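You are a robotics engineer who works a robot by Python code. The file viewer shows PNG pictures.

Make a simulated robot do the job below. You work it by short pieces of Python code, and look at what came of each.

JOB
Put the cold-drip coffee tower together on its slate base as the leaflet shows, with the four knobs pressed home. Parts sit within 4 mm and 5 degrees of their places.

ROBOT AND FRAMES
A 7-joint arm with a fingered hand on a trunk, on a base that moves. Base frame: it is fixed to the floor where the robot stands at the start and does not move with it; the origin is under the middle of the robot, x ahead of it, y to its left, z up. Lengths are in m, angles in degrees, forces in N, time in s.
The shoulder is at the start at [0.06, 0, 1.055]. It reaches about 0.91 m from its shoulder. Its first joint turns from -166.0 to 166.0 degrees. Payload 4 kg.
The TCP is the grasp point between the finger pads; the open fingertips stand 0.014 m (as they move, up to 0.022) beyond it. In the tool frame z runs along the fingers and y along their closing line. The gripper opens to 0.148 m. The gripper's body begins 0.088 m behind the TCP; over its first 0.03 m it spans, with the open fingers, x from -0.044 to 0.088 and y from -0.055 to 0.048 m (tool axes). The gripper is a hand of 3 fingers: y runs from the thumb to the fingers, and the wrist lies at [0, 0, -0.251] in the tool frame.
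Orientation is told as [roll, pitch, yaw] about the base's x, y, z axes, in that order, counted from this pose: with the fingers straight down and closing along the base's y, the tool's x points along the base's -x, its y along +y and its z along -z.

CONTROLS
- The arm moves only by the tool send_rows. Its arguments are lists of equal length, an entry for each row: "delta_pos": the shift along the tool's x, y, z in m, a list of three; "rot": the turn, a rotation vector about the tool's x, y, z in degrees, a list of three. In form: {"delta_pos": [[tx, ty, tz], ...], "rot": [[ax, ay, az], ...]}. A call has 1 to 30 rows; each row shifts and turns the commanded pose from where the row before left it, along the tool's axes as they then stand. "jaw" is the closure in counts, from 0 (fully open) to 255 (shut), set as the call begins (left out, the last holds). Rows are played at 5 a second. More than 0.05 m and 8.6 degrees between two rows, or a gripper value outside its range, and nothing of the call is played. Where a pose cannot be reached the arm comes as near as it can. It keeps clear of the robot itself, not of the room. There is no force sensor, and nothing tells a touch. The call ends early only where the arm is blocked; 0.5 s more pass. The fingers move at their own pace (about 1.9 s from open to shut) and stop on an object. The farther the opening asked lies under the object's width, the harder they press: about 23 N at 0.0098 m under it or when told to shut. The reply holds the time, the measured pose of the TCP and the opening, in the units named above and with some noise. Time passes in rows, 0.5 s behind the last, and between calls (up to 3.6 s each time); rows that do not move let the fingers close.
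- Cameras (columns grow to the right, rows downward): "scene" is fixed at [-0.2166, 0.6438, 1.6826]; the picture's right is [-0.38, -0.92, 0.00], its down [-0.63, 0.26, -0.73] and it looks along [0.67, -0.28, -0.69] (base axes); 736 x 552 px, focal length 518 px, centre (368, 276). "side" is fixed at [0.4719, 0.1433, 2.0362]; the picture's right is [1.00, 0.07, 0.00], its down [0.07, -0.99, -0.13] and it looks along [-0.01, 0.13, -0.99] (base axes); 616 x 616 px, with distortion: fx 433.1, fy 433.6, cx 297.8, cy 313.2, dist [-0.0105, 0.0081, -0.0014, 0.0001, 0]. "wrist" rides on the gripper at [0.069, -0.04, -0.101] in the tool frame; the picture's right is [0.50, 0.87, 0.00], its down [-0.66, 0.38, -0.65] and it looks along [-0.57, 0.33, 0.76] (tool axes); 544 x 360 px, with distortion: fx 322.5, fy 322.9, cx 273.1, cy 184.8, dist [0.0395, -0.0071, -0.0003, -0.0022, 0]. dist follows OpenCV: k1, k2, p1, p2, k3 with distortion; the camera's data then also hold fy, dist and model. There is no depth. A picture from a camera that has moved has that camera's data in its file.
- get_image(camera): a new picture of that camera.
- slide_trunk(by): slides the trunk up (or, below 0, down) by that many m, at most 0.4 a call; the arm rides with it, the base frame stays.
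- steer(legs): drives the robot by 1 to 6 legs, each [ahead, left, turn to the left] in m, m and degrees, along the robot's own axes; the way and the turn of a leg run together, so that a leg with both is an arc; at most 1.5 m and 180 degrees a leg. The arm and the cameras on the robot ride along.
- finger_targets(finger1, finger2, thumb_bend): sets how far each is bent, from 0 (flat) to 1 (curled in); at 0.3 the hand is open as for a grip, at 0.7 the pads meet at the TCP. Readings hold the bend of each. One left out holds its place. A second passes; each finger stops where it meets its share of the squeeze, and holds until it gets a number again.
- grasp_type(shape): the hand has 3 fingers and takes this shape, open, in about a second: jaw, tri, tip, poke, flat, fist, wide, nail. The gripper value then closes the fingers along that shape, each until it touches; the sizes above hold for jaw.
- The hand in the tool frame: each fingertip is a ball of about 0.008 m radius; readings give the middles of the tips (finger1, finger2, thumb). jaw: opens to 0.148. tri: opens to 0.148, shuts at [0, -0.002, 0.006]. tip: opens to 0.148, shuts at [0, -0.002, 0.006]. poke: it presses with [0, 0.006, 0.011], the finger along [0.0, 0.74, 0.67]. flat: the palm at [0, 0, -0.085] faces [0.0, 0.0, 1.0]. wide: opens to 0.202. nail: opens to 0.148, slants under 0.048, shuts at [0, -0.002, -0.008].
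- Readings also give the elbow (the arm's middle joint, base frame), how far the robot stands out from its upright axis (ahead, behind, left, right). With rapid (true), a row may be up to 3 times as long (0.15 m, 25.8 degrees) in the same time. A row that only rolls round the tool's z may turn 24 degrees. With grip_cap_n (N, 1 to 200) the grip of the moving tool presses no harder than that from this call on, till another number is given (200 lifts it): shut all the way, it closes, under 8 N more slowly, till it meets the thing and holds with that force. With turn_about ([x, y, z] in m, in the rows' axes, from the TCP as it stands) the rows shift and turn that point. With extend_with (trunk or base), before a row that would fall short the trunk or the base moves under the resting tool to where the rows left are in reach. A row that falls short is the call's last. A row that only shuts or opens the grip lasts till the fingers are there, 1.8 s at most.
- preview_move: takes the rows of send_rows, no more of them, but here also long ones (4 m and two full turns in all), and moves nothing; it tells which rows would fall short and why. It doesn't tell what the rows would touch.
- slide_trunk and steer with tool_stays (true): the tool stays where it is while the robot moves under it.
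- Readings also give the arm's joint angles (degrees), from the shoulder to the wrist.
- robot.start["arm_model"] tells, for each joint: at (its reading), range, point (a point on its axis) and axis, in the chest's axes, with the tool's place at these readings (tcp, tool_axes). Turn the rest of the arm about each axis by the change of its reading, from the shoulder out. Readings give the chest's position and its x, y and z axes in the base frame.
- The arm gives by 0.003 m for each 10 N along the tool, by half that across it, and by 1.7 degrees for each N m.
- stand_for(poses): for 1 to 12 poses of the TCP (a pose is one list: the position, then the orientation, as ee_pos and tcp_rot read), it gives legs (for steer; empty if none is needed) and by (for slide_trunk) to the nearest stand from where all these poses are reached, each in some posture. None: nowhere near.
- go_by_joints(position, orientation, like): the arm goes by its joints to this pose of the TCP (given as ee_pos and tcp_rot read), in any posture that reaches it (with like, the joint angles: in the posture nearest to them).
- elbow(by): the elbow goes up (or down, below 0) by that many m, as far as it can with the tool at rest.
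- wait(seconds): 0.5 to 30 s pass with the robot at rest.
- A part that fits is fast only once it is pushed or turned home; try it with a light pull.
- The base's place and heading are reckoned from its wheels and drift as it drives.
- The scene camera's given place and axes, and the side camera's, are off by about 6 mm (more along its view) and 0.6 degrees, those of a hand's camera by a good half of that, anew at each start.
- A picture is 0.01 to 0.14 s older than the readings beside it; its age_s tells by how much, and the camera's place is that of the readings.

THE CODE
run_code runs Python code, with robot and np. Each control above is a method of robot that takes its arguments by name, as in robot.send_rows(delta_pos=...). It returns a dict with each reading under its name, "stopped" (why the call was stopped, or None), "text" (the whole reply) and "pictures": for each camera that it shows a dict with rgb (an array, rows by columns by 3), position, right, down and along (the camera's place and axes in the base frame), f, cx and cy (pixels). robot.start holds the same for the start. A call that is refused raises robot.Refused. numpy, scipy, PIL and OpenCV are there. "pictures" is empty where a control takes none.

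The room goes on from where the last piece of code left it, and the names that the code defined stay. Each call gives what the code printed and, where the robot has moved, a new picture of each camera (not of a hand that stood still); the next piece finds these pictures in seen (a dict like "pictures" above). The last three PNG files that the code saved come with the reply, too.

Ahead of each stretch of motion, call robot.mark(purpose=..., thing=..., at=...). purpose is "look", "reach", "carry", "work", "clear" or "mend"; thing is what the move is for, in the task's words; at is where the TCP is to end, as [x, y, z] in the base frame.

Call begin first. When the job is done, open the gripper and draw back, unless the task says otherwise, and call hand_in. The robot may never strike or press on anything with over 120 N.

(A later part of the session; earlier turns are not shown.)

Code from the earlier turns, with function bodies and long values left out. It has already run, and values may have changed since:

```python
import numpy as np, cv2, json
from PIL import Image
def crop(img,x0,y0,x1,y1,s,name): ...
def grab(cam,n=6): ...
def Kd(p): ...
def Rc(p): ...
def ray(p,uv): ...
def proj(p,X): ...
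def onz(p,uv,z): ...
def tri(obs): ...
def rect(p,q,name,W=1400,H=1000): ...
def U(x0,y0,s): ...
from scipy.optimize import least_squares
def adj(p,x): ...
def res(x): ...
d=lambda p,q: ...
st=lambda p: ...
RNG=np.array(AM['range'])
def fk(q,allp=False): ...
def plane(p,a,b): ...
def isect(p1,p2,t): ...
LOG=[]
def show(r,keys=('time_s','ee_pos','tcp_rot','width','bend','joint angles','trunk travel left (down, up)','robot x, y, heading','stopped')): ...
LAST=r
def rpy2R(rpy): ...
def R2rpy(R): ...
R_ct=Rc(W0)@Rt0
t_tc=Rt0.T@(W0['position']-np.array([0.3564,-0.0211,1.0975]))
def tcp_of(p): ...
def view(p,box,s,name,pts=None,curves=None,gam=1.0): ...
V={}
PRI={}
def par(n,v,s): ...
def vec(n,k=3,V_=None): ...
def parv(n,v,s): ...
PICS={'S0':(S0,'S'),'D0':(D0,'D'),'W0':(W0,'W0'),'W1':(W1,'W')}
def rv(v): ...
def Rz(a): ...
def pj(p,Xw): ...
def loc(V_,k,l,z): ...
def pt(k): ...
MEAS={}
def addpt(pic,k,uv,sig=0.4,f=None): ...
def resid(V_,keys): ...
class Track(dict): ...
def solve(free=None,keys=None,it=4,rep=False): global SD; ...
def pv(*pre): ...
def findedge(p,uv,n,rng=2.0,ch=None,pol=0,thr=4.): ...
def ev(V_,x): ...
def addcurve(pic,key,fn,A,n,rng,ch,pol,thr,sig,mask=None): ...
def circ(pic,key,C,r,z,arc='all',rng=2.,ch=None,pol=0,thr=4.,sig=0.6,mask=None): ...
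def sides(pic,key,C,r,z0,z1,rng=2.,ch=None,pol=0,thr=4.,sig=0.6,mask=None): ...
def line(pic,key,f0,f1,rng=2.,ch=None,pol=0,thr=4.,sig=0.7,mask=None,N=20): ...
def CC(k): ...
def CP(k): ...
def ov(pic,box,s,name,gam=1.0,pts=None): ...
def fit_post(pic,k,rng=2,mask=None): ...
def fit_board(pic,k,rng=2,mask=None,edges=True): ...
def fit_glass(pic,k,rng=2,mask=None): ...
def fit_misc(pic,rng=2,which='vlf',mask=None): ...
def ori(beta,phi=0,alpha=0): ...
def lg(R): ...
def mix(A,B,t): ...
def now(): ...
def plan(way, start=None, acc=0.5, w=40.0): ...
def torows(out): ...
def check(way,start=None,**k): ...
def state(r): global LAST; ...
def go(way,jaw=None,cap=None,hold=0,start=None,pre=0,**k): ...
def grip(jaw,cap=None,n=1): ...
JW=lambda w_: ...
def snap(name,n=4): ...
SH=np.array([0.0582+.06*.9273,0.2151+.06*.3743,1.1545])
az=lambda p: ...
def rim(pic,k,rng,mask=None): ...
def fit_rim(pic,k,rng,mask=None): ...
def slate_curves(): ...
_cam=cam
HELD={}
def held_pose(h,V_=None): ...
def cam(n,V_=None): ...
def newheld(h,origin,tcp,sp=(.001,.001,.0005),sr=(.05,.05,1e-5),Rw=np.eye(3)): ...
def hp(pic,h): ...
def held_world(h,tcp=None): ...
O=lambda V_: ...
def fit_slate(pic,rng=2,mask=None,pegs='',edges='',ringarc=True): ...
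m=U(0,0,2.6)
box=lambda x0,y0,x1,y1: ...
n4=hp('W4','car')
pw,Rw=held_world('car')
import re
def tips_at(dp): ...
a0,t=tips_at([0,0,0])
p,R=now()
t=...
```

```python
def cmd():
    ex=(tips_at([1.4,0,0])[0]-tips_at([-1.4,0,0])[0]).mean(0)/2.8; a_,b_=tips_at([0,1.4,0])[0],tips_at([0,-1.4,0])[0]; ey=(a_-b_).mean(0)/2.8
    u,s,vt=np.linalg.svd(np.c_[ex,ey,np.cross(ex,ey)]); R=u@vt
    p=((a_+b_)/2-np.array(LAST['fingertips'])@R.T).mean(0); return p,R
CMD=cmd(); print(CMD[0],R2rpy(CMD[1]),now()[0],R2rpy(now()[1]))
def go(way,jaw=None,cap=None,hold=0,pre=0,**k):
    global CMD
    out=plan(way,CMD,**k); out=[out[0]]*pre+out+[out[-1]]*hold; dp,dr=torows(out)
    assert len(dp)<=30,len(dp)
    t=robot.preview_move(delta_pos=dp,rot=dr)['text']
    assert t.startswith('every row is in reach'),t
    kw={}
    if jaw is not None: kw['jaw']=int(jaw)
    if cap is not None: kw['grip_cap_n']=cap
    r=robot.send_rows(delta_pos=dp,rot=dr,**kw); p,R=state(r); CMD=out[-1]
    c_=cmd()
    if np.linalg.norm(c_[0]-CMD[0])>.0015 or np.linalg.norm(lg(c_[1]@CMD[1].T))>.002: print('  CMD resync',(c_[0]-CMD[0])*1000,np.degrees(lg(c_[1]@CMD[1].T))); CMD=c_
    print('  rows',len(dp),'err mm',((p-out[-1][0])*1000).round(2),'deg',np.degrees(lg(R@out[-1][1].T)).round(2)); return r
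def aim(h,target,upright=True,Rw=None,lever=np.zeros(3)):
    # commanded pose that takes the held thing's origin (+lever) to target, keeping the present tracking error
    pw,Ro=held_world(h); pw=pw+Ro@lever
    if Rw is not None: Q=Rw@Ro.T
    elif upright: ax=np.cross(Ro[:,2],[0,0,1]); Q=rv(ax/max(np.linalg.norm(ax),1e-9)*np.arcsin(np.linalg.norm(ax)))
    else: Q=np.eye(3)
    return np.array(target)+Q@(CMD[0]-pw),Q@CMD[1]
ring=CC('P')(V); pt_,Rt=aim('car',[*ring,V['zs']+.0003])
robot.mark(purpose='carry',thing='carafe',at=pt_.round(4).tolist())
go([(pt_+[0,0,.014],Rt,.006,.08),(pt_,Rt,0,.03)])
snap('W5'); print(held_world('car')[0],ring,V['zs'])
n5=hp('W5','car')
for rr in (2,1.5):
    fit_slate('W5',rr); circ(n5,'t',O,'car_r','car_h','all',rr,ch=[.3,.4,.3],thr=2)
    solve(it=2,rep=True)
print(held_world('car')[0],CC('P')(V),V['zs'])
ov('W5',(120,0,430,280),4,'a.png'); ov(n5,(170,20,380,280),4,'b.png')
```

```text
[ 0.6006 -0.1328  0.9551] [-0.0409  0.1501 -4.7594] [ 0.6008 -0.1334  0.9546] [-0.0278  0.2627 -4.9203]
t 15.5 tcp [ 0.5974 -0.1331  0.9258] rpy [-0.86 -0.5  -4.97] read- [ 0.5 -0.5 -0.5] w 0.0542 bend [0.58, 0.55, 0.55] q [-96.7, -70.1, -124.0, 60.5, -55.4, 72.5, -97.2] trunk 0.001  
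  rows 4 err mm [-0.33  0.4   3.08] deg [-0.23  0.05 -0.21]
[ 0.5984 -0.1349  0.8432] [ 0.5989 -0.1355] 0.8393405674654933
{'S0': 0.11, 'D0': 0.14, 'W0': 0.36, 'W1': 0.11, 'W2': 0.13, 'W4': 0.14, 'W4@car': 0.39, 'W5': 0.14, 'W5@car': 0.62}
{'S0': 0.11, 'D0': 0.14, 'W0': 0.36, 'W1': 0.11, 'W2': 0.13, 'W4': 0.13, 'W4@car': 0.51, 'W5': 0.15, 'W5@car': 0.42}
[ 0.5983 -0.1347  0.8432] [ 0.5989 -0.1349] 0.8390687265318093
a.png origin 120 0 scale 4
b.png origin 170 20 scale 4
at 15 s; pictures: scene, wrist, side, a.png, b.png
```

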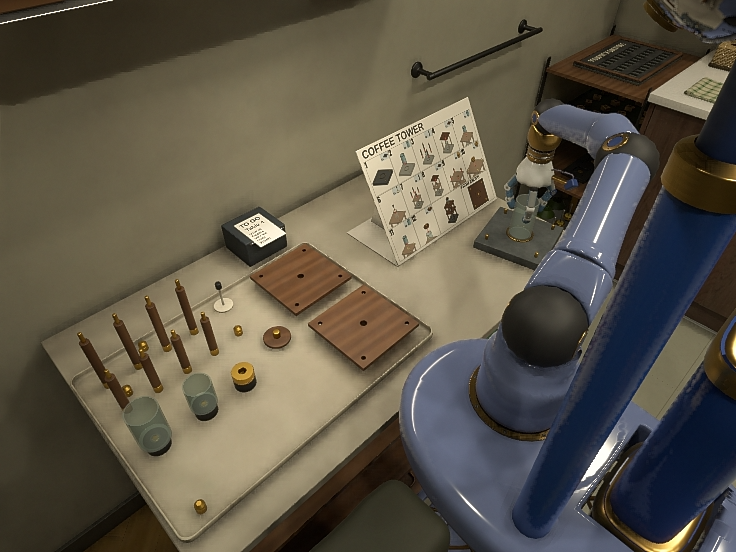

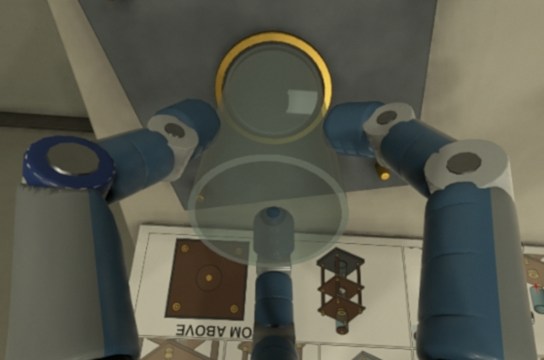

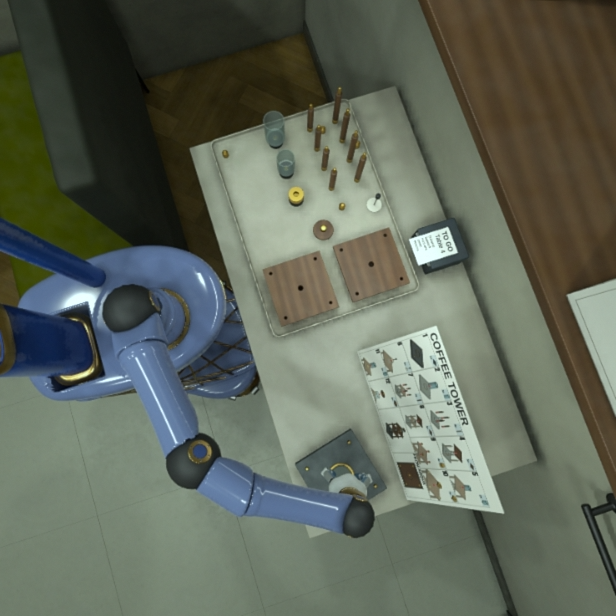

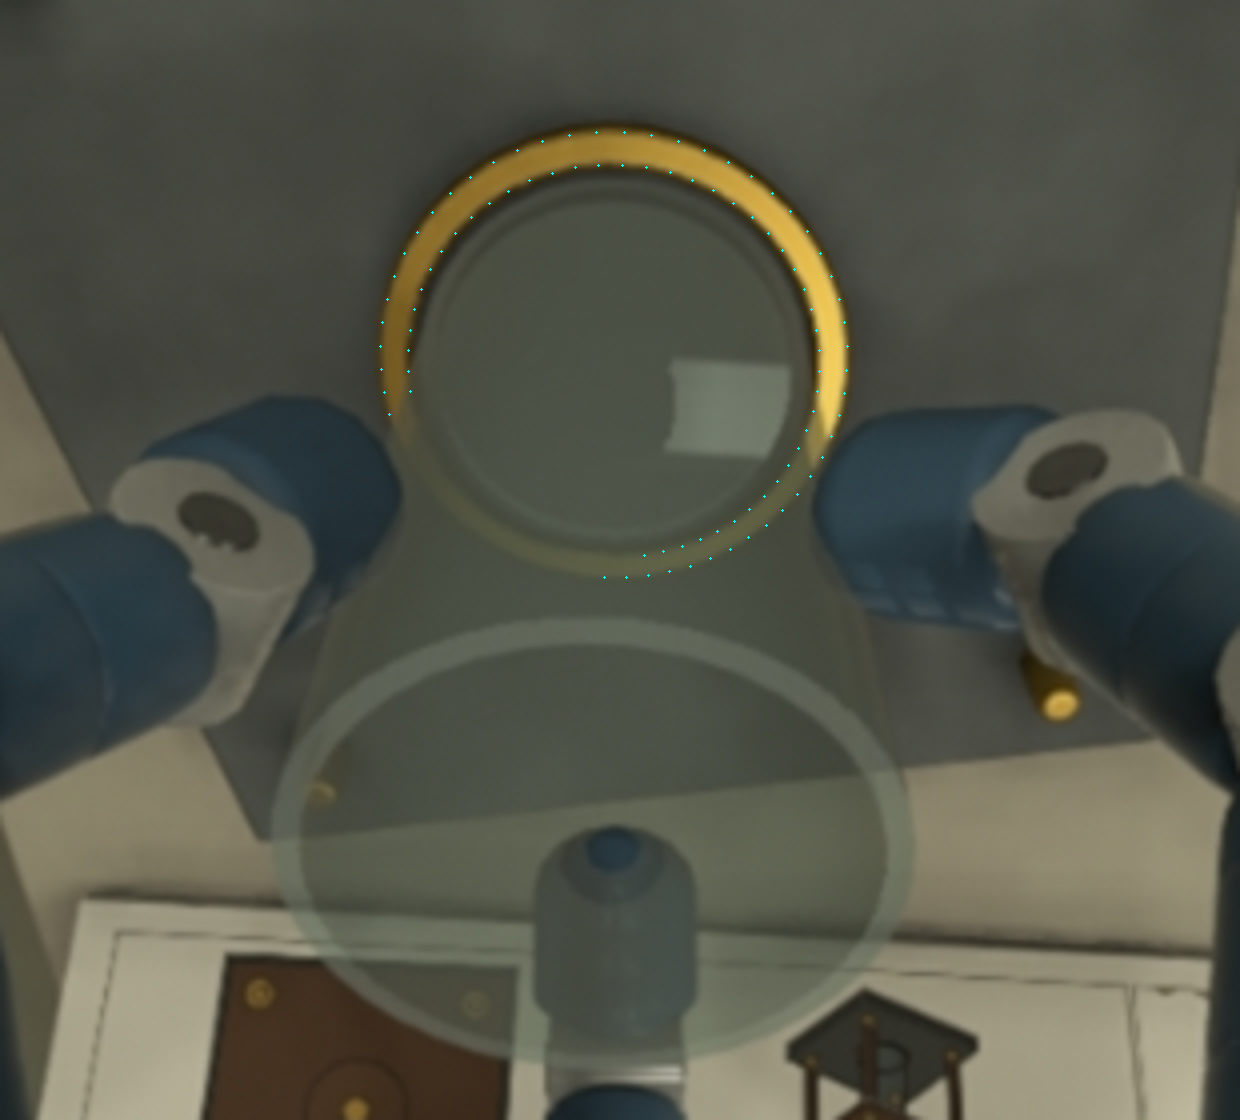

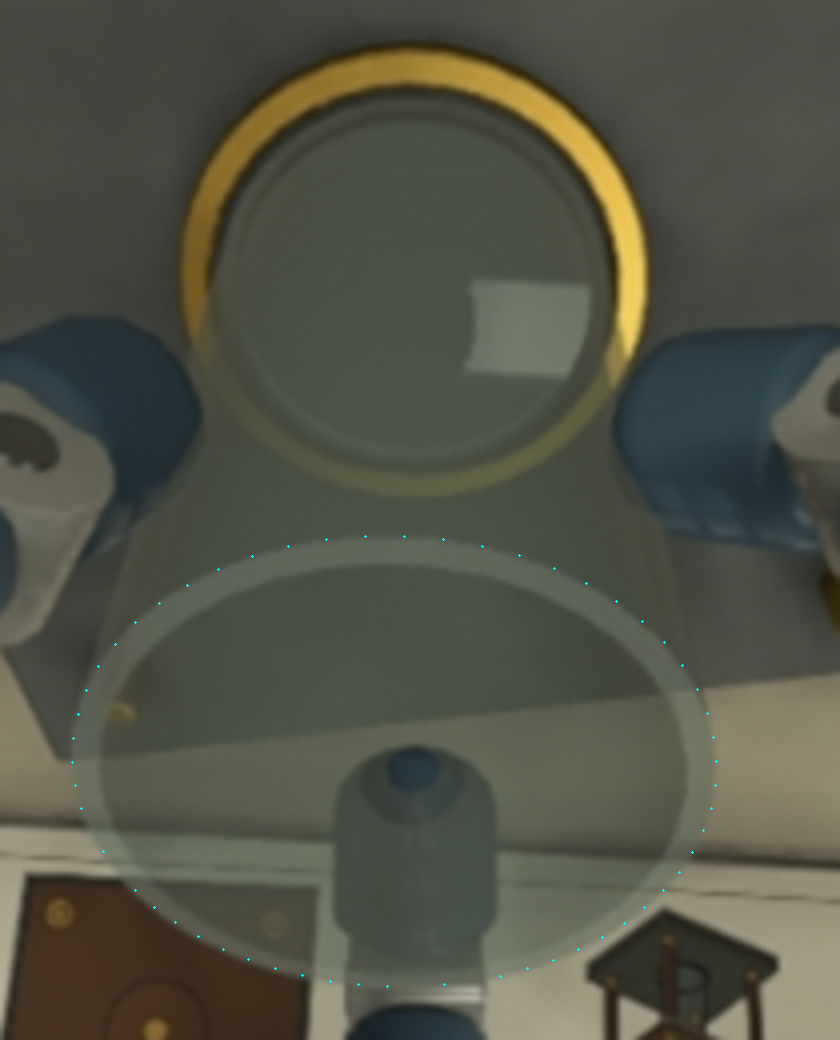

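```python
CH_p=np.array([0.0582,0.2151,1.154]); CH_R=Rz(21.98)
def fkw(q): p,R=fk(q); return CH_p+CH_R@p,CH_R@R
def ik(p,R,seed,wq=1e-4):
    def f(q):
        a,B=fkw(q); return np.r_[(a-p)*10,lg(B@R.T)*2,(q-seed)*wq]
    s=least_squares(f,np.clip(seed,RNG[:,0]+.1,RNG[:,1]-.1),bounds=(RNG[:,0],RNG[:,1])); a,B=fkw(s.x)
    return s.x.round(1),round(np.linalg.norm(a-p)*1000,1)
for r_,p,R in LOG: print(((fkw(np.array(r_['joint angles']))[0]-p)*1000).round(1),end=' ')
print()
def wristd(p,R): return np.linalg.norm(p-R[:,2]*.2507-SH)
def mintilt(p,lim=.652):
    for ph in np.arange(0,45,.5):
        if wristd(p,ori(0,ph,az(p)))<lim: return ph
for k in ['L4','L3','L2','L1','S4','S3','S2','S1']:
    p=np.r_[CC(k)(V),V['zt']+V[k[0]+'h']-.012]; ph=mintilt(p); print(k,p,round(az(p),1),ph,[ik(p,ori(az(p)+s_,ph,az(p)),np.array([-30,70,0,40,0,70,0.])) for s_ in (90,270)])
for k in 'abcd':
    for z in (.99,1.10,1.15):
        p=np.r_[pt('P'+k)(V)[0][:2],z]; ph=mintilt(p); print(k,z,round(az(p),1),ph,[ik(p,ori(az(p)+s_,ph,az(p)),np.array([50,70,0,40,0,70,0.])) for s_ in (90,270)])
for k in ['k1','k2','k3','k4','fk']:
    p=np.r_[CC(k)(V),.84 if k!='fk' else .895]; print(k,mintilt(p))
for z in (1.0,1.13,1.16,1.23,1.27): print(z,mintilt(np.r_[ring,z]))
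```

```text
[ 1.  -0.5  1.1] [ 1.7 -1.1  1.4] [ 1.4 -0.3  1.5] [ 0.7  1.6 -0.4] [ 2.1  0.5 -0.4] 
L4 [0.5998 0.7064 0.9415] 44.0 6.0 [(array([-23.7,  69.1,  -5.4,  36.1,   5.5,  68.9,  28.3]), np.float64(0.0)), (array([ -16.1,   70. ,   19.6,   36.1,  -19.6,   69.8, -143.9]), np.float64(0.0))]
L3 [0.5746 0.7661 0.9415] 48.9 12.0 [(array([-28.4,  69.4,  -4.9,  36.3,   5.1,  62.4,  28.4]), np.float64(0.0)), (array([ -20.8,   70.4,   20.6,   36.3,  -21.5,   63.5, -143.2]), np.float64(0.0))]
L2 [0.5496 0.8258 0.9415] 53.5 19.0 [(array([-32.8,  70.5,  -4.4,  35.4,   4.8,  55.1,  28.5]), np.float64(0.0)), (array([ -25.3,   71.6,   21.3,   35.5,  -23.4,   56.3, -142.6]), np.float64(0.0))]
L1 [0.5248 0.8856 0.9415] 57.6 27.5 [(array([-36.9,  72.2,  -4.1,  34.7,   4.9,  45.7,  28.3]), np.float64(0.0)), (array([ -29.2,   73.3,   22.4,   34.8,  -26.4,   47.1, -141.3]), np.float64(0.0))]
S4 [0.5261 0.6756 0.9075] 46.7 0.0 [(array([-28.7,  59.1,  -7.8,  62.7,   7.9,  58.6,  25.9]), np.float64(0.0)), (array([ -10.2,   62.3,   29.5,   62.8,  -29.6,   61.8, -134.8]), np.float64(0.0))]
S3 [0.5011 0.7353 0.9075] 52.1 0.0 [(array([-32.4,  65.7,  -5.5,  49.1,   5.5,  65.4,  27.7]), np.float64(0.0)), (array([ -20. ,   67.7,   25.6,   49.1,  -25.6,   67.5, -139.4]), np.float64(0.0))]
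S2 [0.4762 0.7951 0.9075] 57.0 3.0 [(array([-36. ,  72.8,  -3.5,  34.6,   3.6,  69.7,  28.9]), np.float64(0.0)), (array([ -29.2,   73.7,   20.2,   34.6,  -20.6,   70.7, -143.9]), np.float64(0.0))]
S1 [0.4512 0.855  0.9075] 61.4 12.0 [(array([-40.3,  73. ,  -3.2,  34.9,   3.4,  60.1,  28.9]), np.float64(0.0)), (array([ -33.2,   74.1,   21.3,   34.9,  -23. ,   61.3, -143. ]), np.float64(0.0))]
a 0.99 -33.9 11.5 [(array([54.3, 65.4, -5.2, 35.8,  5.1, 67.5, 28.4]), np.float64(0.0)), (array([  61.9,   66.2,   19.9,   35.8,  -19.7,   68.4, -143.9]), np.float64(0.0))]
a 1.1 -33.9 16.5 [(array([54.3, 56.3, -5.2, 35. ,  4.8, 72.3, 28.6]), np.float64(0.0)), (array([  61.9,   57.1,   19.7,   35. ,  -18. ,   73.1, -144.5]), np.float64(0.0))]
a 1.15 -33.9 20.0 [(array([54.3, 52.4, -5.2, 34.4,  4.6, 73.3, 28.6]), np.float64(0.0)), (array([  61.9,   53.2,   19.5,   34.4,  -17.3,   74. , -144.8]), np.float64(0.0))]
b 0.99 -29.3 0.0 [(array([46.9, 47. , -7.6, 70.7,  6.2, 62.6, 26.3]), np.float64(0.0)), (array([  70. ,   51.2,   34.1,   70.7,  -28.5,   66.3, -133.5]), np.float64(0.0))]
b 1.1 -29.3 0.0 [(array([47.7, 41.6, -6.8, 60.6,  4.6, 78.1, 27.5]), np.float64(0.0)), (array([  67.1,   44.5,   31.5,   60.6,  -21.8,   80.2, -138.4]), np.float64(0.0))]
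b 1.15 -29.3 0.0 [(array([48.3, 41.3, -6.2, 52.2,  4.1, 86.7, 28. ]), np.float64(0.0)), (array([  64.2,   43.4,   28.6,   52.2,  -19.2,   88.1, -140.8]), np.float64(0.0))]
c 0.99 -42.2 0.0 [(array([ 55.8,  40.1, -12.6,  84.5,   9.7,  56.5,  23.3]), np.float64(0.0)), (array([  87. ,   44.4,   35.4,   84.5,  -27.9,   60.1, -131.1]), np.float64(0.0))]
c 1.1 -42.2 0.0 [(array([ 56.3,  33.1, -12.3,  75.7,   7.1,  71.9,  25.3]), np.float64(0.0)), (array([  83.8,   35.8,   31.6,   75.7,  -18.6,   73.6, -137.7]), np.float64(0.0))]
c 1.15 -42.2 0.0 [(array([ 56.9,  31.7, -11.9,  69. ,   6.3,  79.9,  26. ]), np.float64(0.0)), (array([  81.4,   33.7,   28.8,   69. ,  -15.7,   81. , -140.1]), np.float64(0.0))]
d 0.99 -44.7 3.5 [(array([64.6, 65. , -6.7, 35.8,  6.3, 76. , 28. ]), np.float64(0.0)), (array([  72.1,   65.7,   18.3,   35.8,  -17.2,   76.6, -144.7]), np.float64(0.0))]
d 1.1 -44.7 9.0 [(array([64.4, 55.2, -7.1, 35.9,  6.1, 80.1, 28.1]), np.float64(0.0)), (array([  72.4,   55.9,   18.4,   35.9,  -16. ,   80.7, -145. ]), np.float64(0.0))]
d 1.15 -44.7 12.5 [(array([64.5, 51.5, -7. , 34.6,  5.9, 81.6, 28.2]), np.float64(0.0)), (array([  72.2,   52.1,   17.8,   34.6,  -15. ,   82.1, -145.4]), np.float64(0.0))]
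k1 0.0
k2 24.5
k3 17.0
k4 0.0
fk 4.0
1.0 0.0
1.13 0.5
1.16 3.0
1.23 10.5
1.27 15.5
at 15 s; pictures: none, as the robot has not moved
```

```python
p0,R0=CMD; pr_=np.array([0.46,-0.09,1.07]); Rr=ori(180)
robot.mark(purpose='clear',thing='carafe',at=pr_.tolist())
go([(p0+[0,0,.003],R0,0,.03)],jaw=JW(.088),hold=1)
snap('W6')
go([(p0+[0,0,.075],R0,.04,.15),(pr_,Rr,0,.24)])
snap('W7')
im=view(cam('W7'),(100,0,450,260),4,'a.png',{k:pt(k)(V)[0] for k in ('Ca','Cb','Cc','Cd')},slate_curves())
im=view(cam('W6'),(100,0,450,280),4,'b.png',{k:pt(k)(V)[0] for k in ('Ca','Cb','Cc','Cd')},slate_curves())
```

```text
t 16.3 tcp [ 0.5972 -0.1329  0.9241] rpy [-0.74 -0.39 -4.89] read- [ 0.8 -1.2  0.3] w 0.0601 bend [0.56, 0.53, 0.54] q [-96.6, -70.2, -124.0, 60.5, -55.4, 72.5, -97.2] trunk 0.001  
  CMD resync [-0.2405  1.4607 -0.5485] [-0.0037  0.0001  0.0069]
  rows 2 err mm [-0.57  0.53 -1.68] deg [-0.11  0.16 -0.13]
t 18.9 tcp [ 0.4605 -0.0925  1.0699] rpy [ -0.01  -0.06 -30.11] read- [ 0.5  1.1 -0.5] w 0.0875 bend [0.46, 0.46, 0.46] q [-71.2, -41.3, -114.6, 93.3, -39.3, 71.4, -73.5] trunk 0.001  
  CMD resync [ 0.1671 -1.6951  0.1666] [ 0.0075 -0.028  -0.0105]
  rows 8 err mm [ 0.46 -2.52 -0.14] deg [-0.04 -0.04 -0.11]
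a.png origin 100 0 scale 4
b.png origin 100 0 scale 4
at 19 s; pictures: scene, wrist, side, a.png, b.png
```

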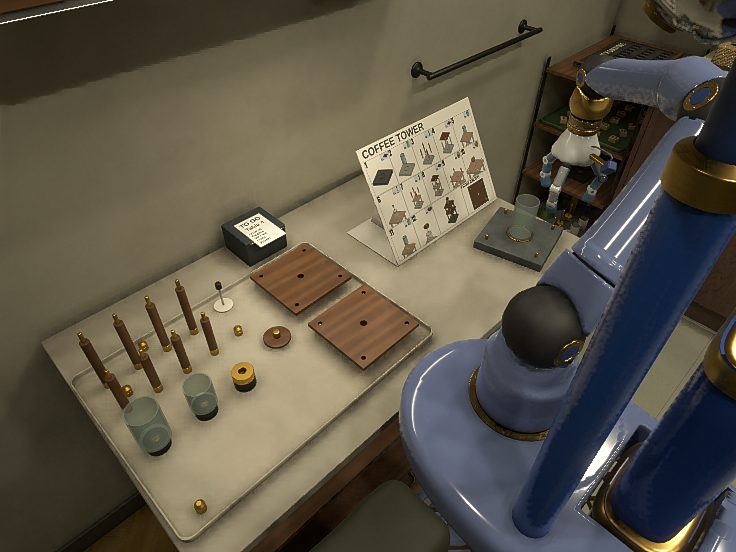

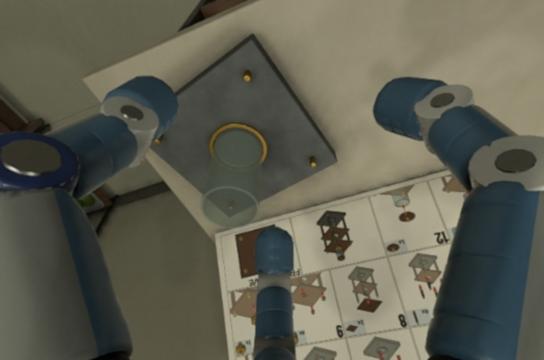

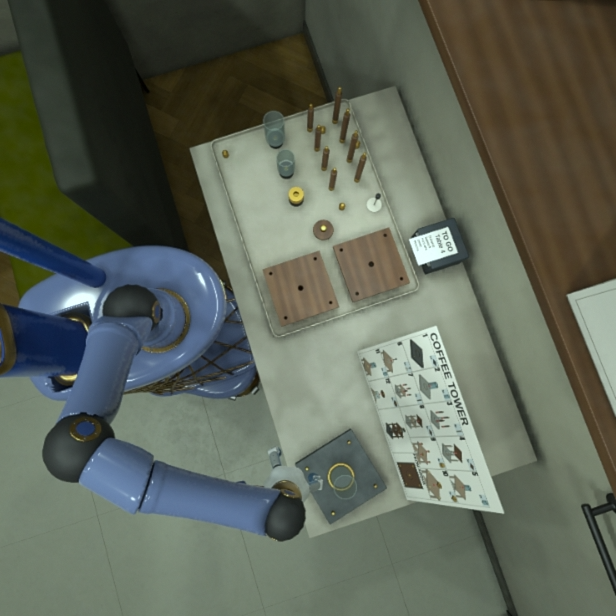

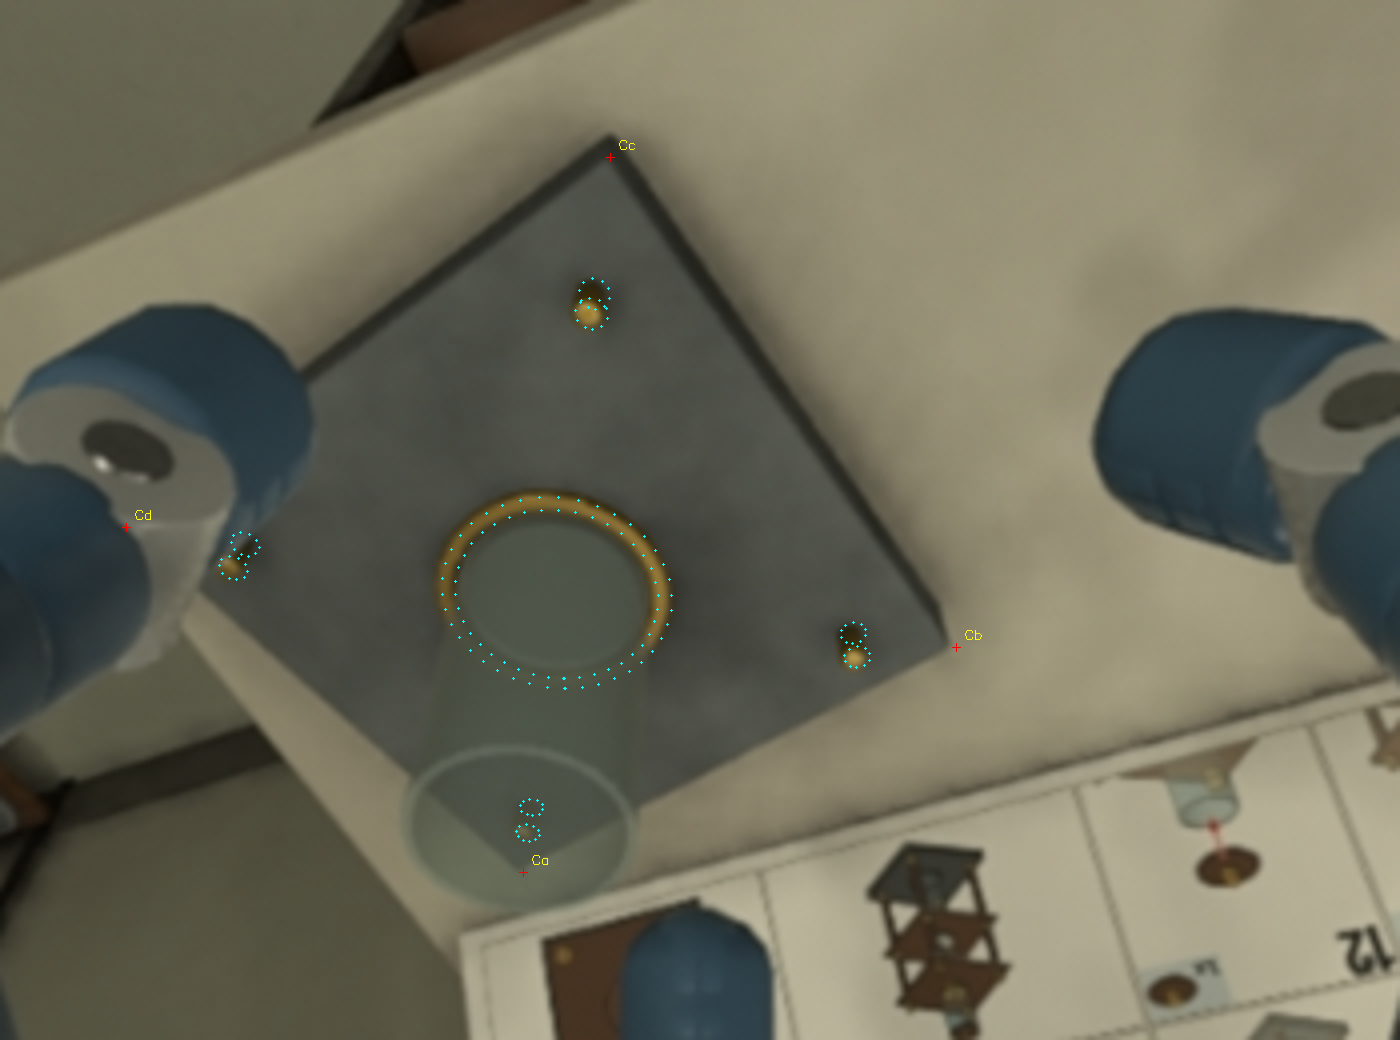

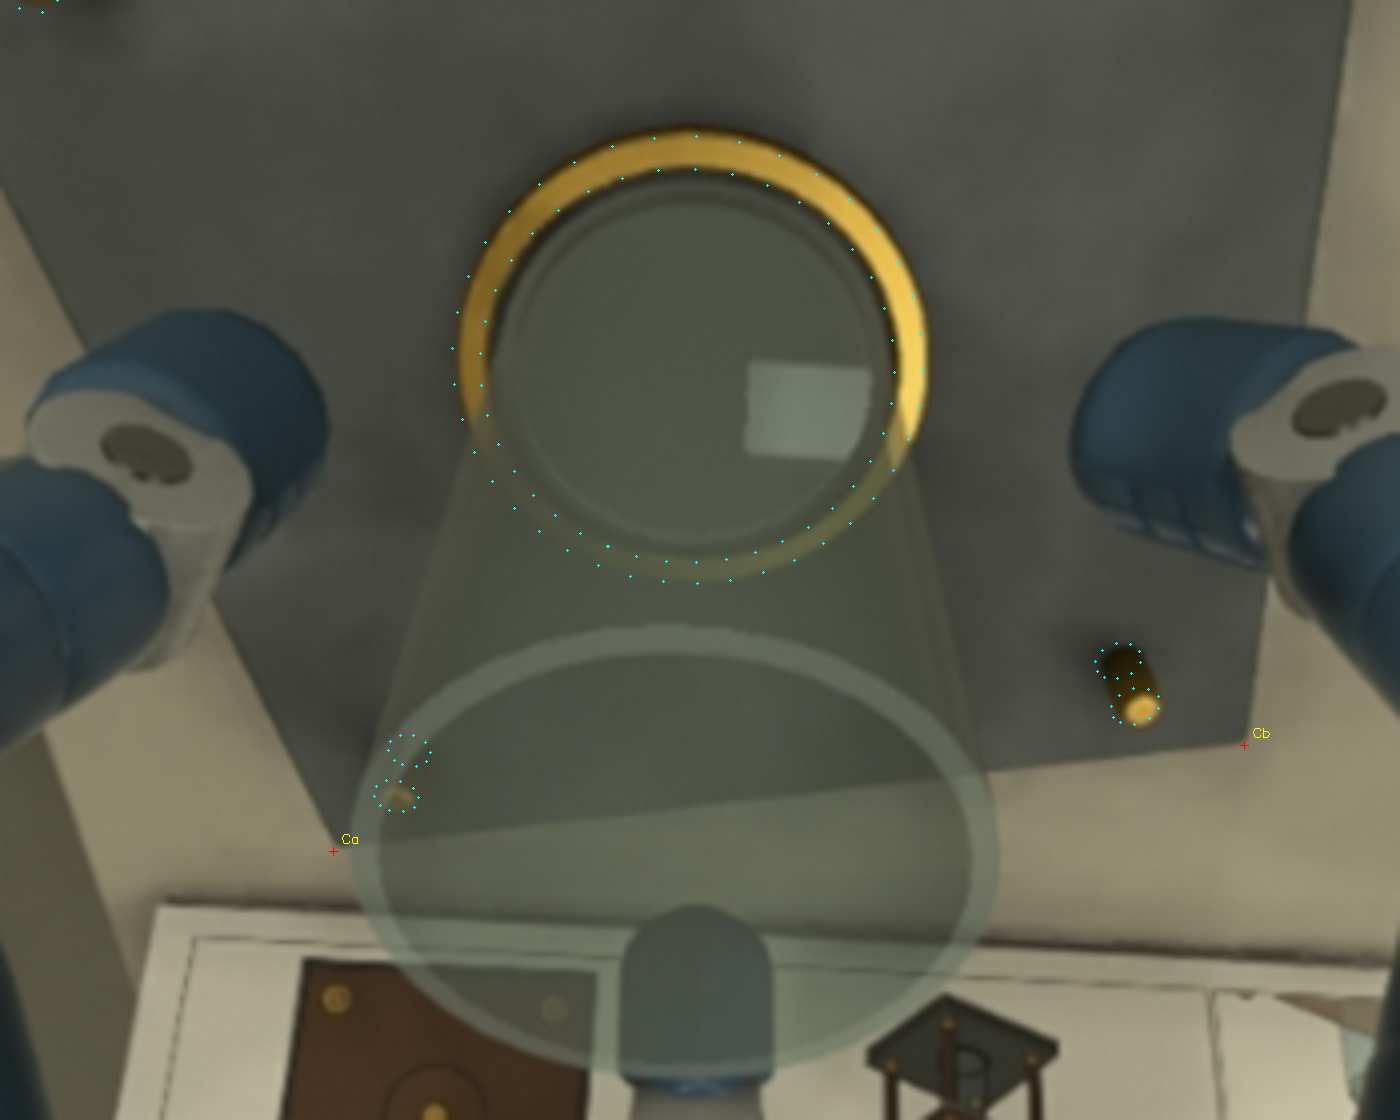

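```python
for n in ('W5','W6','W7'): p,R=tcp_of(PICS[n][0]); print(n,p,R2rpy(R))
def cmd():
    ex=(tips_at([1.4,0,0])[0]-tips_at([-1.4,0,0])[0]).mean(0)/2.8; ey=(tips_at([0,1.4,0])[0]-tips_at([0,-1.4,0])[0]).mean(0)/2.8
    u,s,vt=np.linalg.svd(np.c_[ex,ey,np.cross(ex,ey)]); R=u@vt; acc=[]
    for rr in ([0,0,0],[179.99,0,0],[0,179.99,0],[0,0,179.99]):
        t=robot.preview_move(delta_pos=[[0,0,0]],rot=[rr])['text']; acc.append(np.array(json.loads(re.search(r'\(base frame\): (\[\[.*\]\])',t).group(1))).mean(0))
    return np.mean(acc,0),R
CMD=cmd(); print(CMD[0],R2rpy(CMD[1]))
def fingermask(pic):
    im=PICS[pic.split('@')[0]][0]['rgb'].astype(int); mk=(im[...,2]-im[...,0]>10).astype(np.uint8); mk=cv2.dilate(cv2.morphologyEx(mk,cv2.MORPH_OPEN,np.ones((3,3))),np.ones((11,11)))
    return lambda uv: mk[np.clip(uv[:,1].astype(int),0,359),np.clip(uv[:,0].astype(int),0,543)]==0
def fit_peg(pic,k,rng=1.5,z0='zs',h='ph',C=None,mask=None):
    C=C or CP('P'+k); top=lambda V_:ev(V_,z0)+ev(V_,h)
    sides(pic,'pg'+k,C,'tr',z0,lambda V_:top(V_)-.002,rng,ch=[-.3,0,1],pol=1,thr=3,sig=.4,mask=mask)
    circ(pic,'pgb'+k,C,'tr',z0,'near',rng,ch=[0,0,1],pol=1,thr=3,sig=.4,mask=mask)
    circ(pic,'pgt'+k,C,'tr',lambda V_:top(V_)-V_['cham'],'far',rng,ch=[-.7,0,1],pol=1,thr=3,sig=.4,mask=mask)
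par('cham',.001,.001); par('sth',.02,.003); par('ring_ho',.002,.002)
for n in PICS:
    if 'n'+n+'0' in V:
        for i in range(6): PRI['n'+n+str(i)]=(0,.0005 if i<3 else .0006)
for k in [k for k in MEAS if k[0]=='W5@car' or k[2] in('Ca','Cb','Cc','Cd','ro','ri') ]: del MEAS[k]
def fit_slate(pic,rng=2,mask=None,ringarc=True):
    zr=lambda V_:V_['zs']+V_['ring_h']; p=cam(pic)
    if ringarc: circ(pic,'ro',CC('P'),'ring_o',zr,'all',rng,ch=[0,0,1],pol=1,thr=5,mask=mask,sig=1.); circ(pic,'ri',CC('P'),'ring_i',zr,'all',rng,ch=[1,0,-.7],pol=1,thr=6,mask=mask,sig=1.)
    for e_ in ('ab','bc','cd','da'):
        f0,f1=pt('C'+e_[0]),pt('C'+e_[1]); mid=(f0(V)+f1(V))[0]/2; out=mid-np.r_[CC('P')(V),mid[2]]
        if (p['position']-mid)@out<0: line(pic,'C'+e_,f0,f1,rng,ch=[.5,.5,0],thr=8,mask=mask,N=30)
        elif (p['position']-mid)@out/np.linalg.norm(out)/np.linalg.norm(p['position']-mid)>.2:
            line(pic,'Cb'+e_,lambda V_,f=f0:f(V_)-[0,0,V_['sth']],lambda V_,f=f1:f(V_)-[0,0,V_['sth']],rng,ch=[.5,.5,0],thr=12,mask=mask); line(pic,'C'+e_,f0,f1,min(rng,1.5),ch=[0,.3,.7],thr=5,mask=mask)
for k in [k for k in MEAS if k[0]=='W4' and k[2][0]=='C']: del MEAS[k]
for rr in (3,2,1.5):
    for pic in ('W0','W4','W5','W6','W7'): fit_slate(pic,rr,fingermask(pic))
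    fit_slate('D0',1.2);fit_slate('S0',1.2,ringarc=False)
    for pic,ks in (('W0','bc'),('W6','b'),('W7','bc')):
        for k in ks: fit_peg(pic,k,min(rr,2))
    solve(it=3,rep=True)
pv('cW','od','z','P_','ring','hs','ss','sth','tr','ph','cham','nW'); 
ov('W7',(130,20,360,240),5,'a.png'); ov('W6',(100,0,450,280),4,'b.png'); ov('W0',(60,50,210,210),6,'c.png')
```

```text
W5 [ 0.5974 -0.1331  0.9258] [-0.8619 -0.5046 -4.9689]
W6 [ 0.5972 -0.1329  0.9241] [-0.7433 -0.3877 -4.8853]
W7 [ 0.4605 -0.0925  1.0699] [ -0.012   -0.0561 -30.1112]
[ 0.46  -0.091  1.07 ] [  0.0205  -0.0205 -30.0105]
{'S0': 0.1, 'D0': 0.14, 'W0': 0.25, 'W1': 0.1, 'W2': 0.13, 'W4@car': 0.15, 'W4': 0.15, 'W5': 0.17, 'W6': 0.2, 'W7': 0.23}
{'S0': 0.1, 'D0': 0.14, 'W0': 0.25, 'W1': 0.1, 'W2': 0.13, 'W4@car': 0.16, 'W4': 0.14, 'W5': 0.17, 'W6': 0.19, 'W7': 0.24}
{'S0': 0.1, 'D0': 0.14, 'W0': 0.24, 'W1': 0.1, 'W2': 0.13, 'W4@car': 0.16, 'W4': 0.16, 'W5': 0.17, 'W6': 0.19, 'W7': 0.24}
cW 0=-0.0010(0.6) 1=-0.0044(0.6) 2=-0.0031(0.5) 3=-0.0036(0.7) 4=-0.0014(1.0) 5=0.0027(0.9)
od 0=-0.0004(0.3) 1=-0.0015(0.6) 2=-0.0002(0.9)
z t=0.8214(0.6) b=0.8535(0.6) s=0.8397(0.7)
P_ 0=0.5984(0.6) 1=-0.1347(0.7) 2=0.6127(1.4)
ring _o=0.0359(0.1) _i=0.0307(0.1) _h=0.0040(0.2) _ho=0.0020(0.0)
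hs =0.0660(0.1)
ss =0.0897(0.1)
sth =0.0218(0.4)
tr =0.0036(0.1)
ph =0.0129(0.5)
cham =-0.0006(0.5)
nW 20=-0.0005(0.4) 21=0.0005(0.4) 22=-0.0005(0.3) 23=0.0005(0.5) 24=-0.0000(0.5) 25=0.0001(0.6) 30=0.0000(0.0) 31=0.0000(0.0) 32=0.0000(0.0) 33=0.0000(0.0) 34=0.0000(0.0) 35=0.0000(0.0) 40=-0.0003(0.3) 41=0.0007(0.3) 42=-0.0003(0.3) 43=0.0004(0.6) 44=0.0001(0.6) 45=0.0000(0.6) 50=-0.0002(0.3) 51=-0.0003(0.3) 52=-0.0000(0.3) 53=0.0001(0.6) 54=-0.0000(0.6) 55=-0.0001(0.6) 60=0.0002(0.3) 61=-0.0006(0.3) 62=0.0003(0.3) 63=-0.0000(0.6) 64=-0.0002(0.6) 65=-0.0002(0.6) 70=-0.0001(0.4) 71=0.0008(0.3) 72=0.0001(0.4) 73=0.0003(0.6) 74=-0.0001(0.5) 75=0.0005(0.6)
a.png origin 130 20 scale 5
b.png origin 100 0 scale 4
c.png origin 60 50 scale 6
at 19 s; pictures: scene, wrist, side, a.png, b.png, c.png
```

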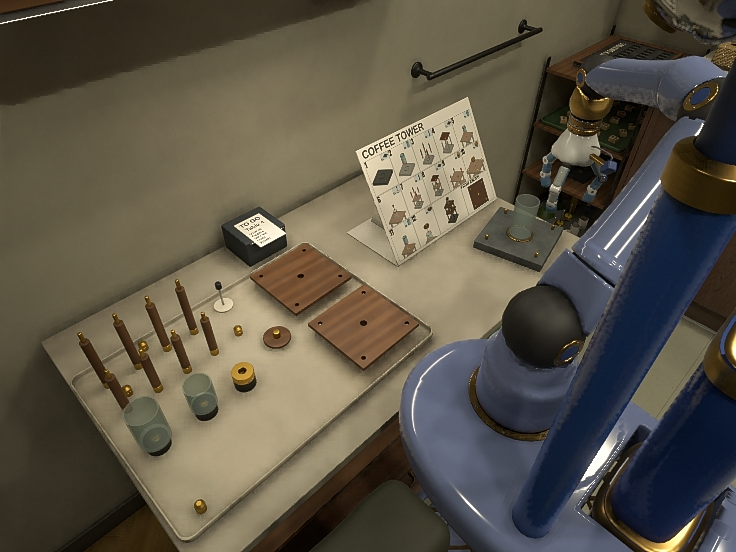

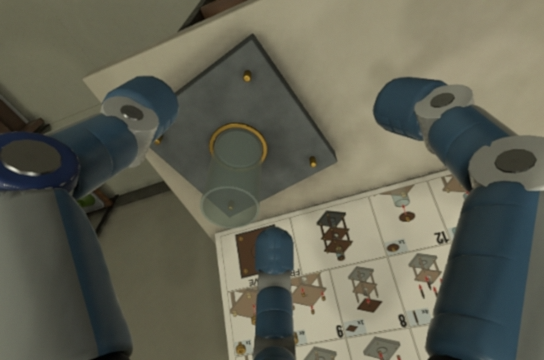

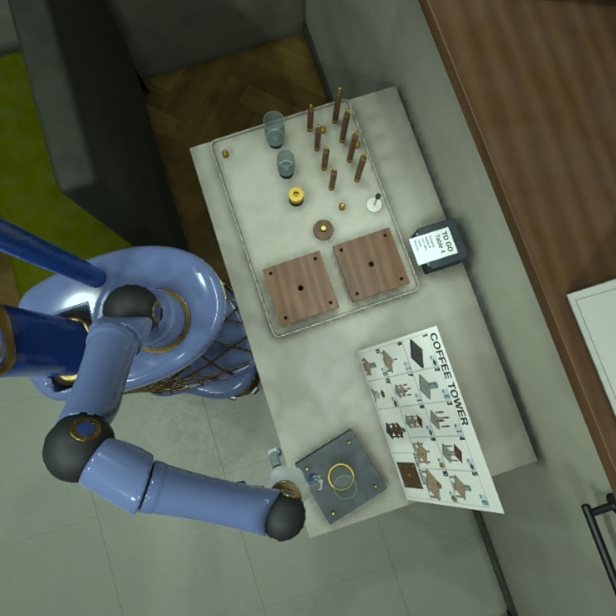

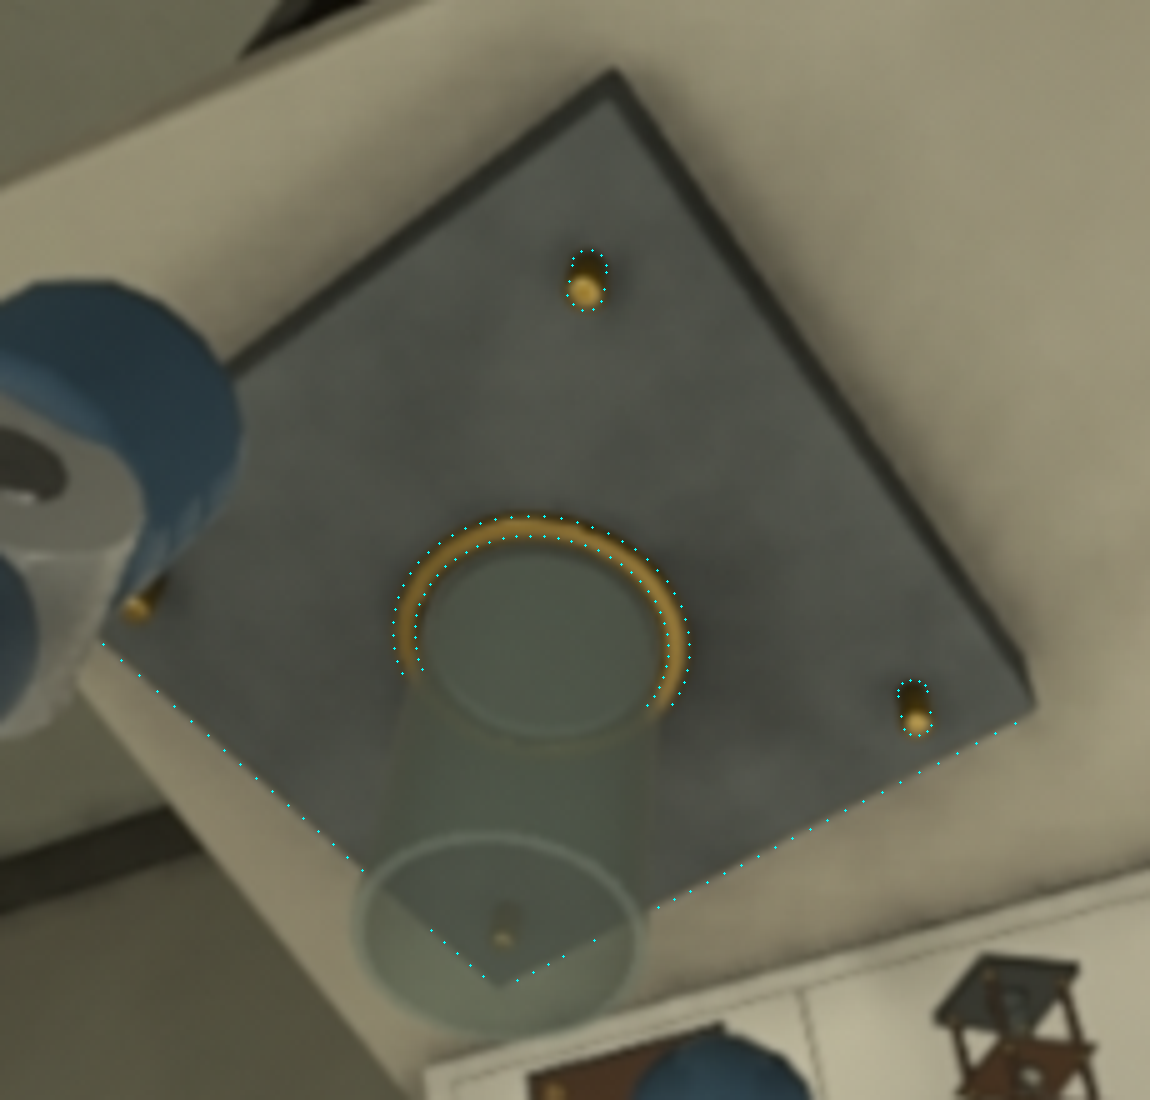

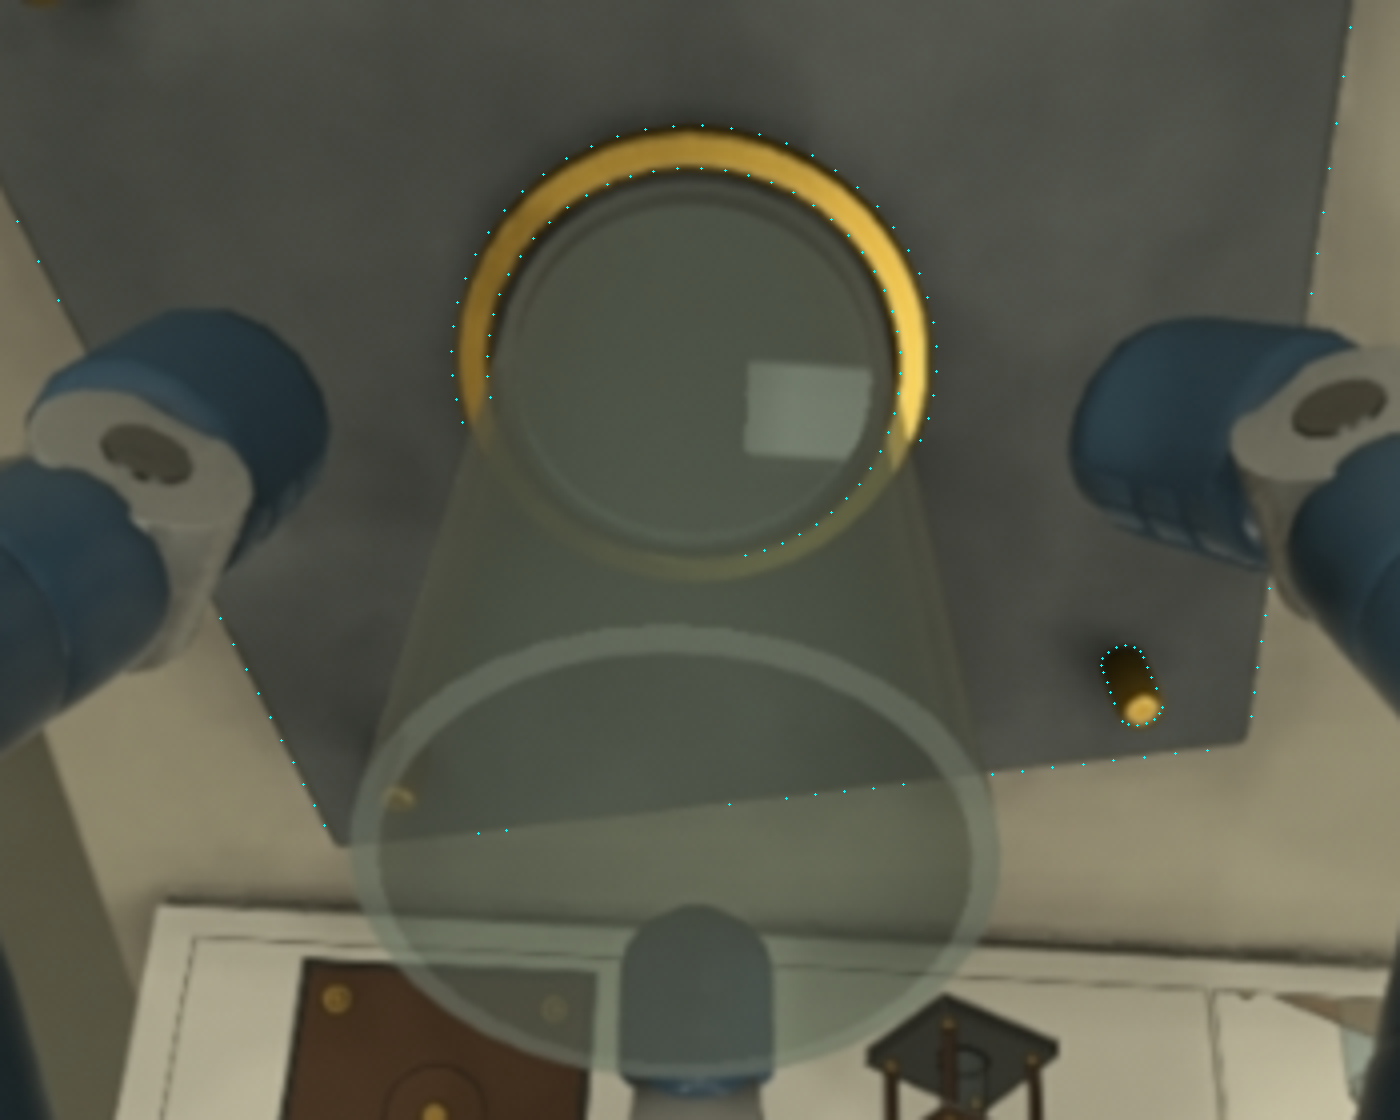

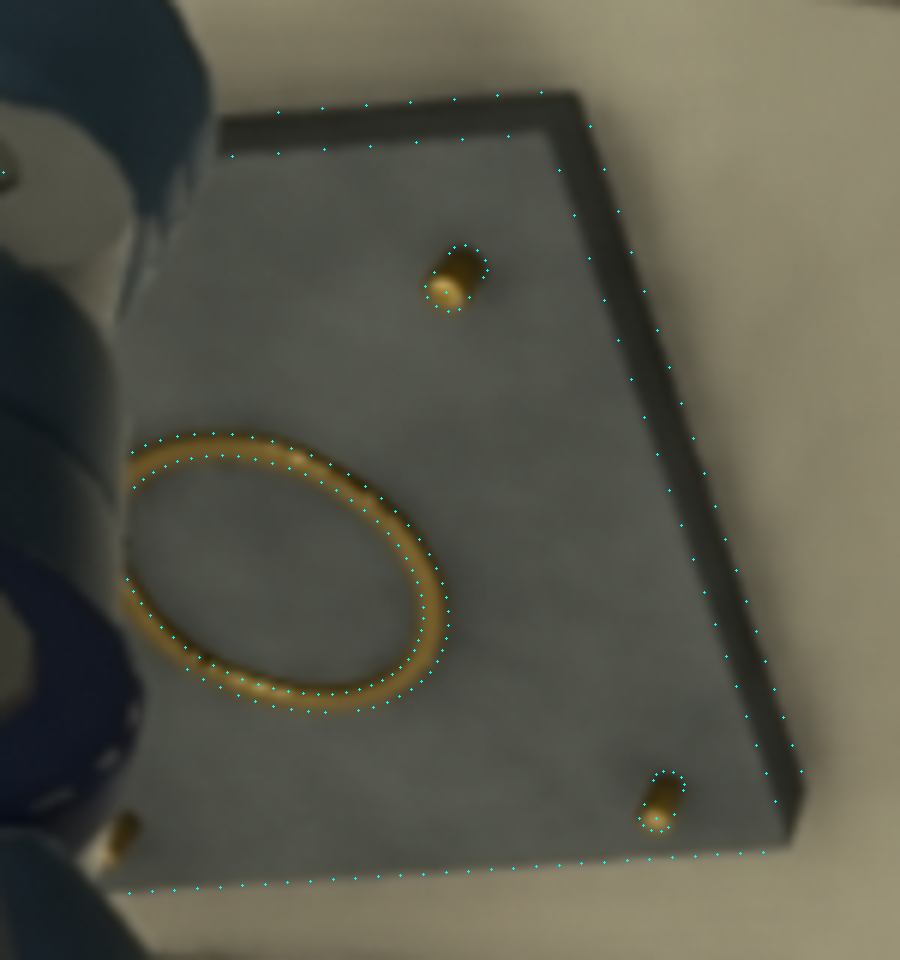

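```python
parv('carp_',[*CC('P')(V)],.003); par('carp_z',.841,.005)
zt_=lambda V_:V_['carp_z']+V_['car_h']
for rr in (2.5,1.5):
    for pic in ('W5','W6','W7'):
        circ(pic,'carrim',CC('carp'),'car_r',zt_,'near',rr,ch=[.3,.4,.3],pol=-1,thr=2,mask=fingermask(pic)); circ(pic,'carrimf',CC('carp'),'car_r',zt_,'far',rr,ch=[1,0,0],pol=1,thr=2,mask=fingermask(pic))
    solve(it=3,rep=True)
pv('carp','car_','z','P_','cW','ring','ph')
ov('W7',(180,100,300,240),8,'a.png')
qn=np.array(LAST['joint angles'])
for goal,b in (([.42,.30,1.20],150),([.45,.45,1.15],140),([.5,.55,1.10],135)):
    qg,e_=ik(np.array(goal),ori(b),np.array([-10,30,-30,90,20,70,0.]),wq=1e-3); P_=np.array([fkw(qn+(qg-qn)*t)[0] for t in np.linspace(0,1,9)]); print(goal,qg,e_); print(P_.round(2).tolist())
```

```text
{'S0': 0.11, 'D0': 0.14, 'W0': 0.23, 'W1': 0.11, 'W2': 0.14, 'W4@car': 0.17, 'W4': 0.15, 'W5': 0.21, 'W6': 0.23, 'W7': 0.3}
{'S0': 0.11, 'D0': 0.14, 'W0': 0.24, 'W1': 0.11, 'W2': 0.14, 'W4@car': 0.16, 'W4': 0.15, 'W5': 0.21, 'W6': 0.25, 'W7': 0.29}
carp _0=0.5996(0.6) _1=-0.1344(0.7) _z=0.8408(0.6)
car_ top_0=0.3440(0.6) top_1=0.5127(0.6) r=0.0286(0.1) h=0.1023(0.3)
z t=0.8214(0.6) b=0.8533(0.6) s=0.8394(0.7)
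P_ 0=0.5986(0.6) 1=-0.1348(0.6) 2=0.6124(1.3)
cW 0=-0.0012(0.5) 1=-0.0047(0.6) 2=-0.0030(0.5) 3=-0.0030(0.7) 4=-0.0014(1.0) 5=0.0025(0.9)
ring _o=0.0360(0.1) _i=0.0308(0.1) _h=0.0040(0.2) _ho=0.0020(0.0)
ph =0.0129(0.5)
a.png origin 180 100 scale 8
[0.42, 0.3, 1.2] [-14.   -8.6 -21.7 111.7  -3.2  76.3 -14.7] 0.1
[[0.46, -0.09, 1.07], [0.47, -0.05, 1.13], [0.48, -0.01, 1.18], [0.48, 0.04, 1.22], [0.47, 0.1, 1.24], [0.46, 0.15, 1.25], [0.45, 0.21, 1.24], [0.44, 0.26, 1.23], [0.42, 0.3, 1.2]]
[0.45, 0.45, 1.15] [-27.7   8.4 -19.4 103.    3.   69.1   9.5] 0.1
[[0.46, -0.09, 1.07], [0.49, -0.04, 1.14], [0.51, 0.02, 1.21], [0.52, 0.09, 1.25], [0.52, 0.17, 1.27], [0.52, 0.25, 1.27], [0.51, 0.32, 1.24], [0.48, 0.39, 1.2], [0.45, 0.45, 1.15]]
[0.5, 0.55, 1.1] [-33.9  28.3 -24.   85.5  12.   68.7  15.1] 0.0
[[0.46, -0.09, 1.07], [0.5, -0.05, 1.17], [0.53, 0.02, 1.24], [0.55, 0.11, 1.3], [0.56, 0.21, 1.31], [0.56, 0.31, 1.3], [0.56, 0.4, 1.25], [0.54, 0.48, 1.18], [0.5, 0.55, 1.1]]
at 19 s; pictures: a.png
```

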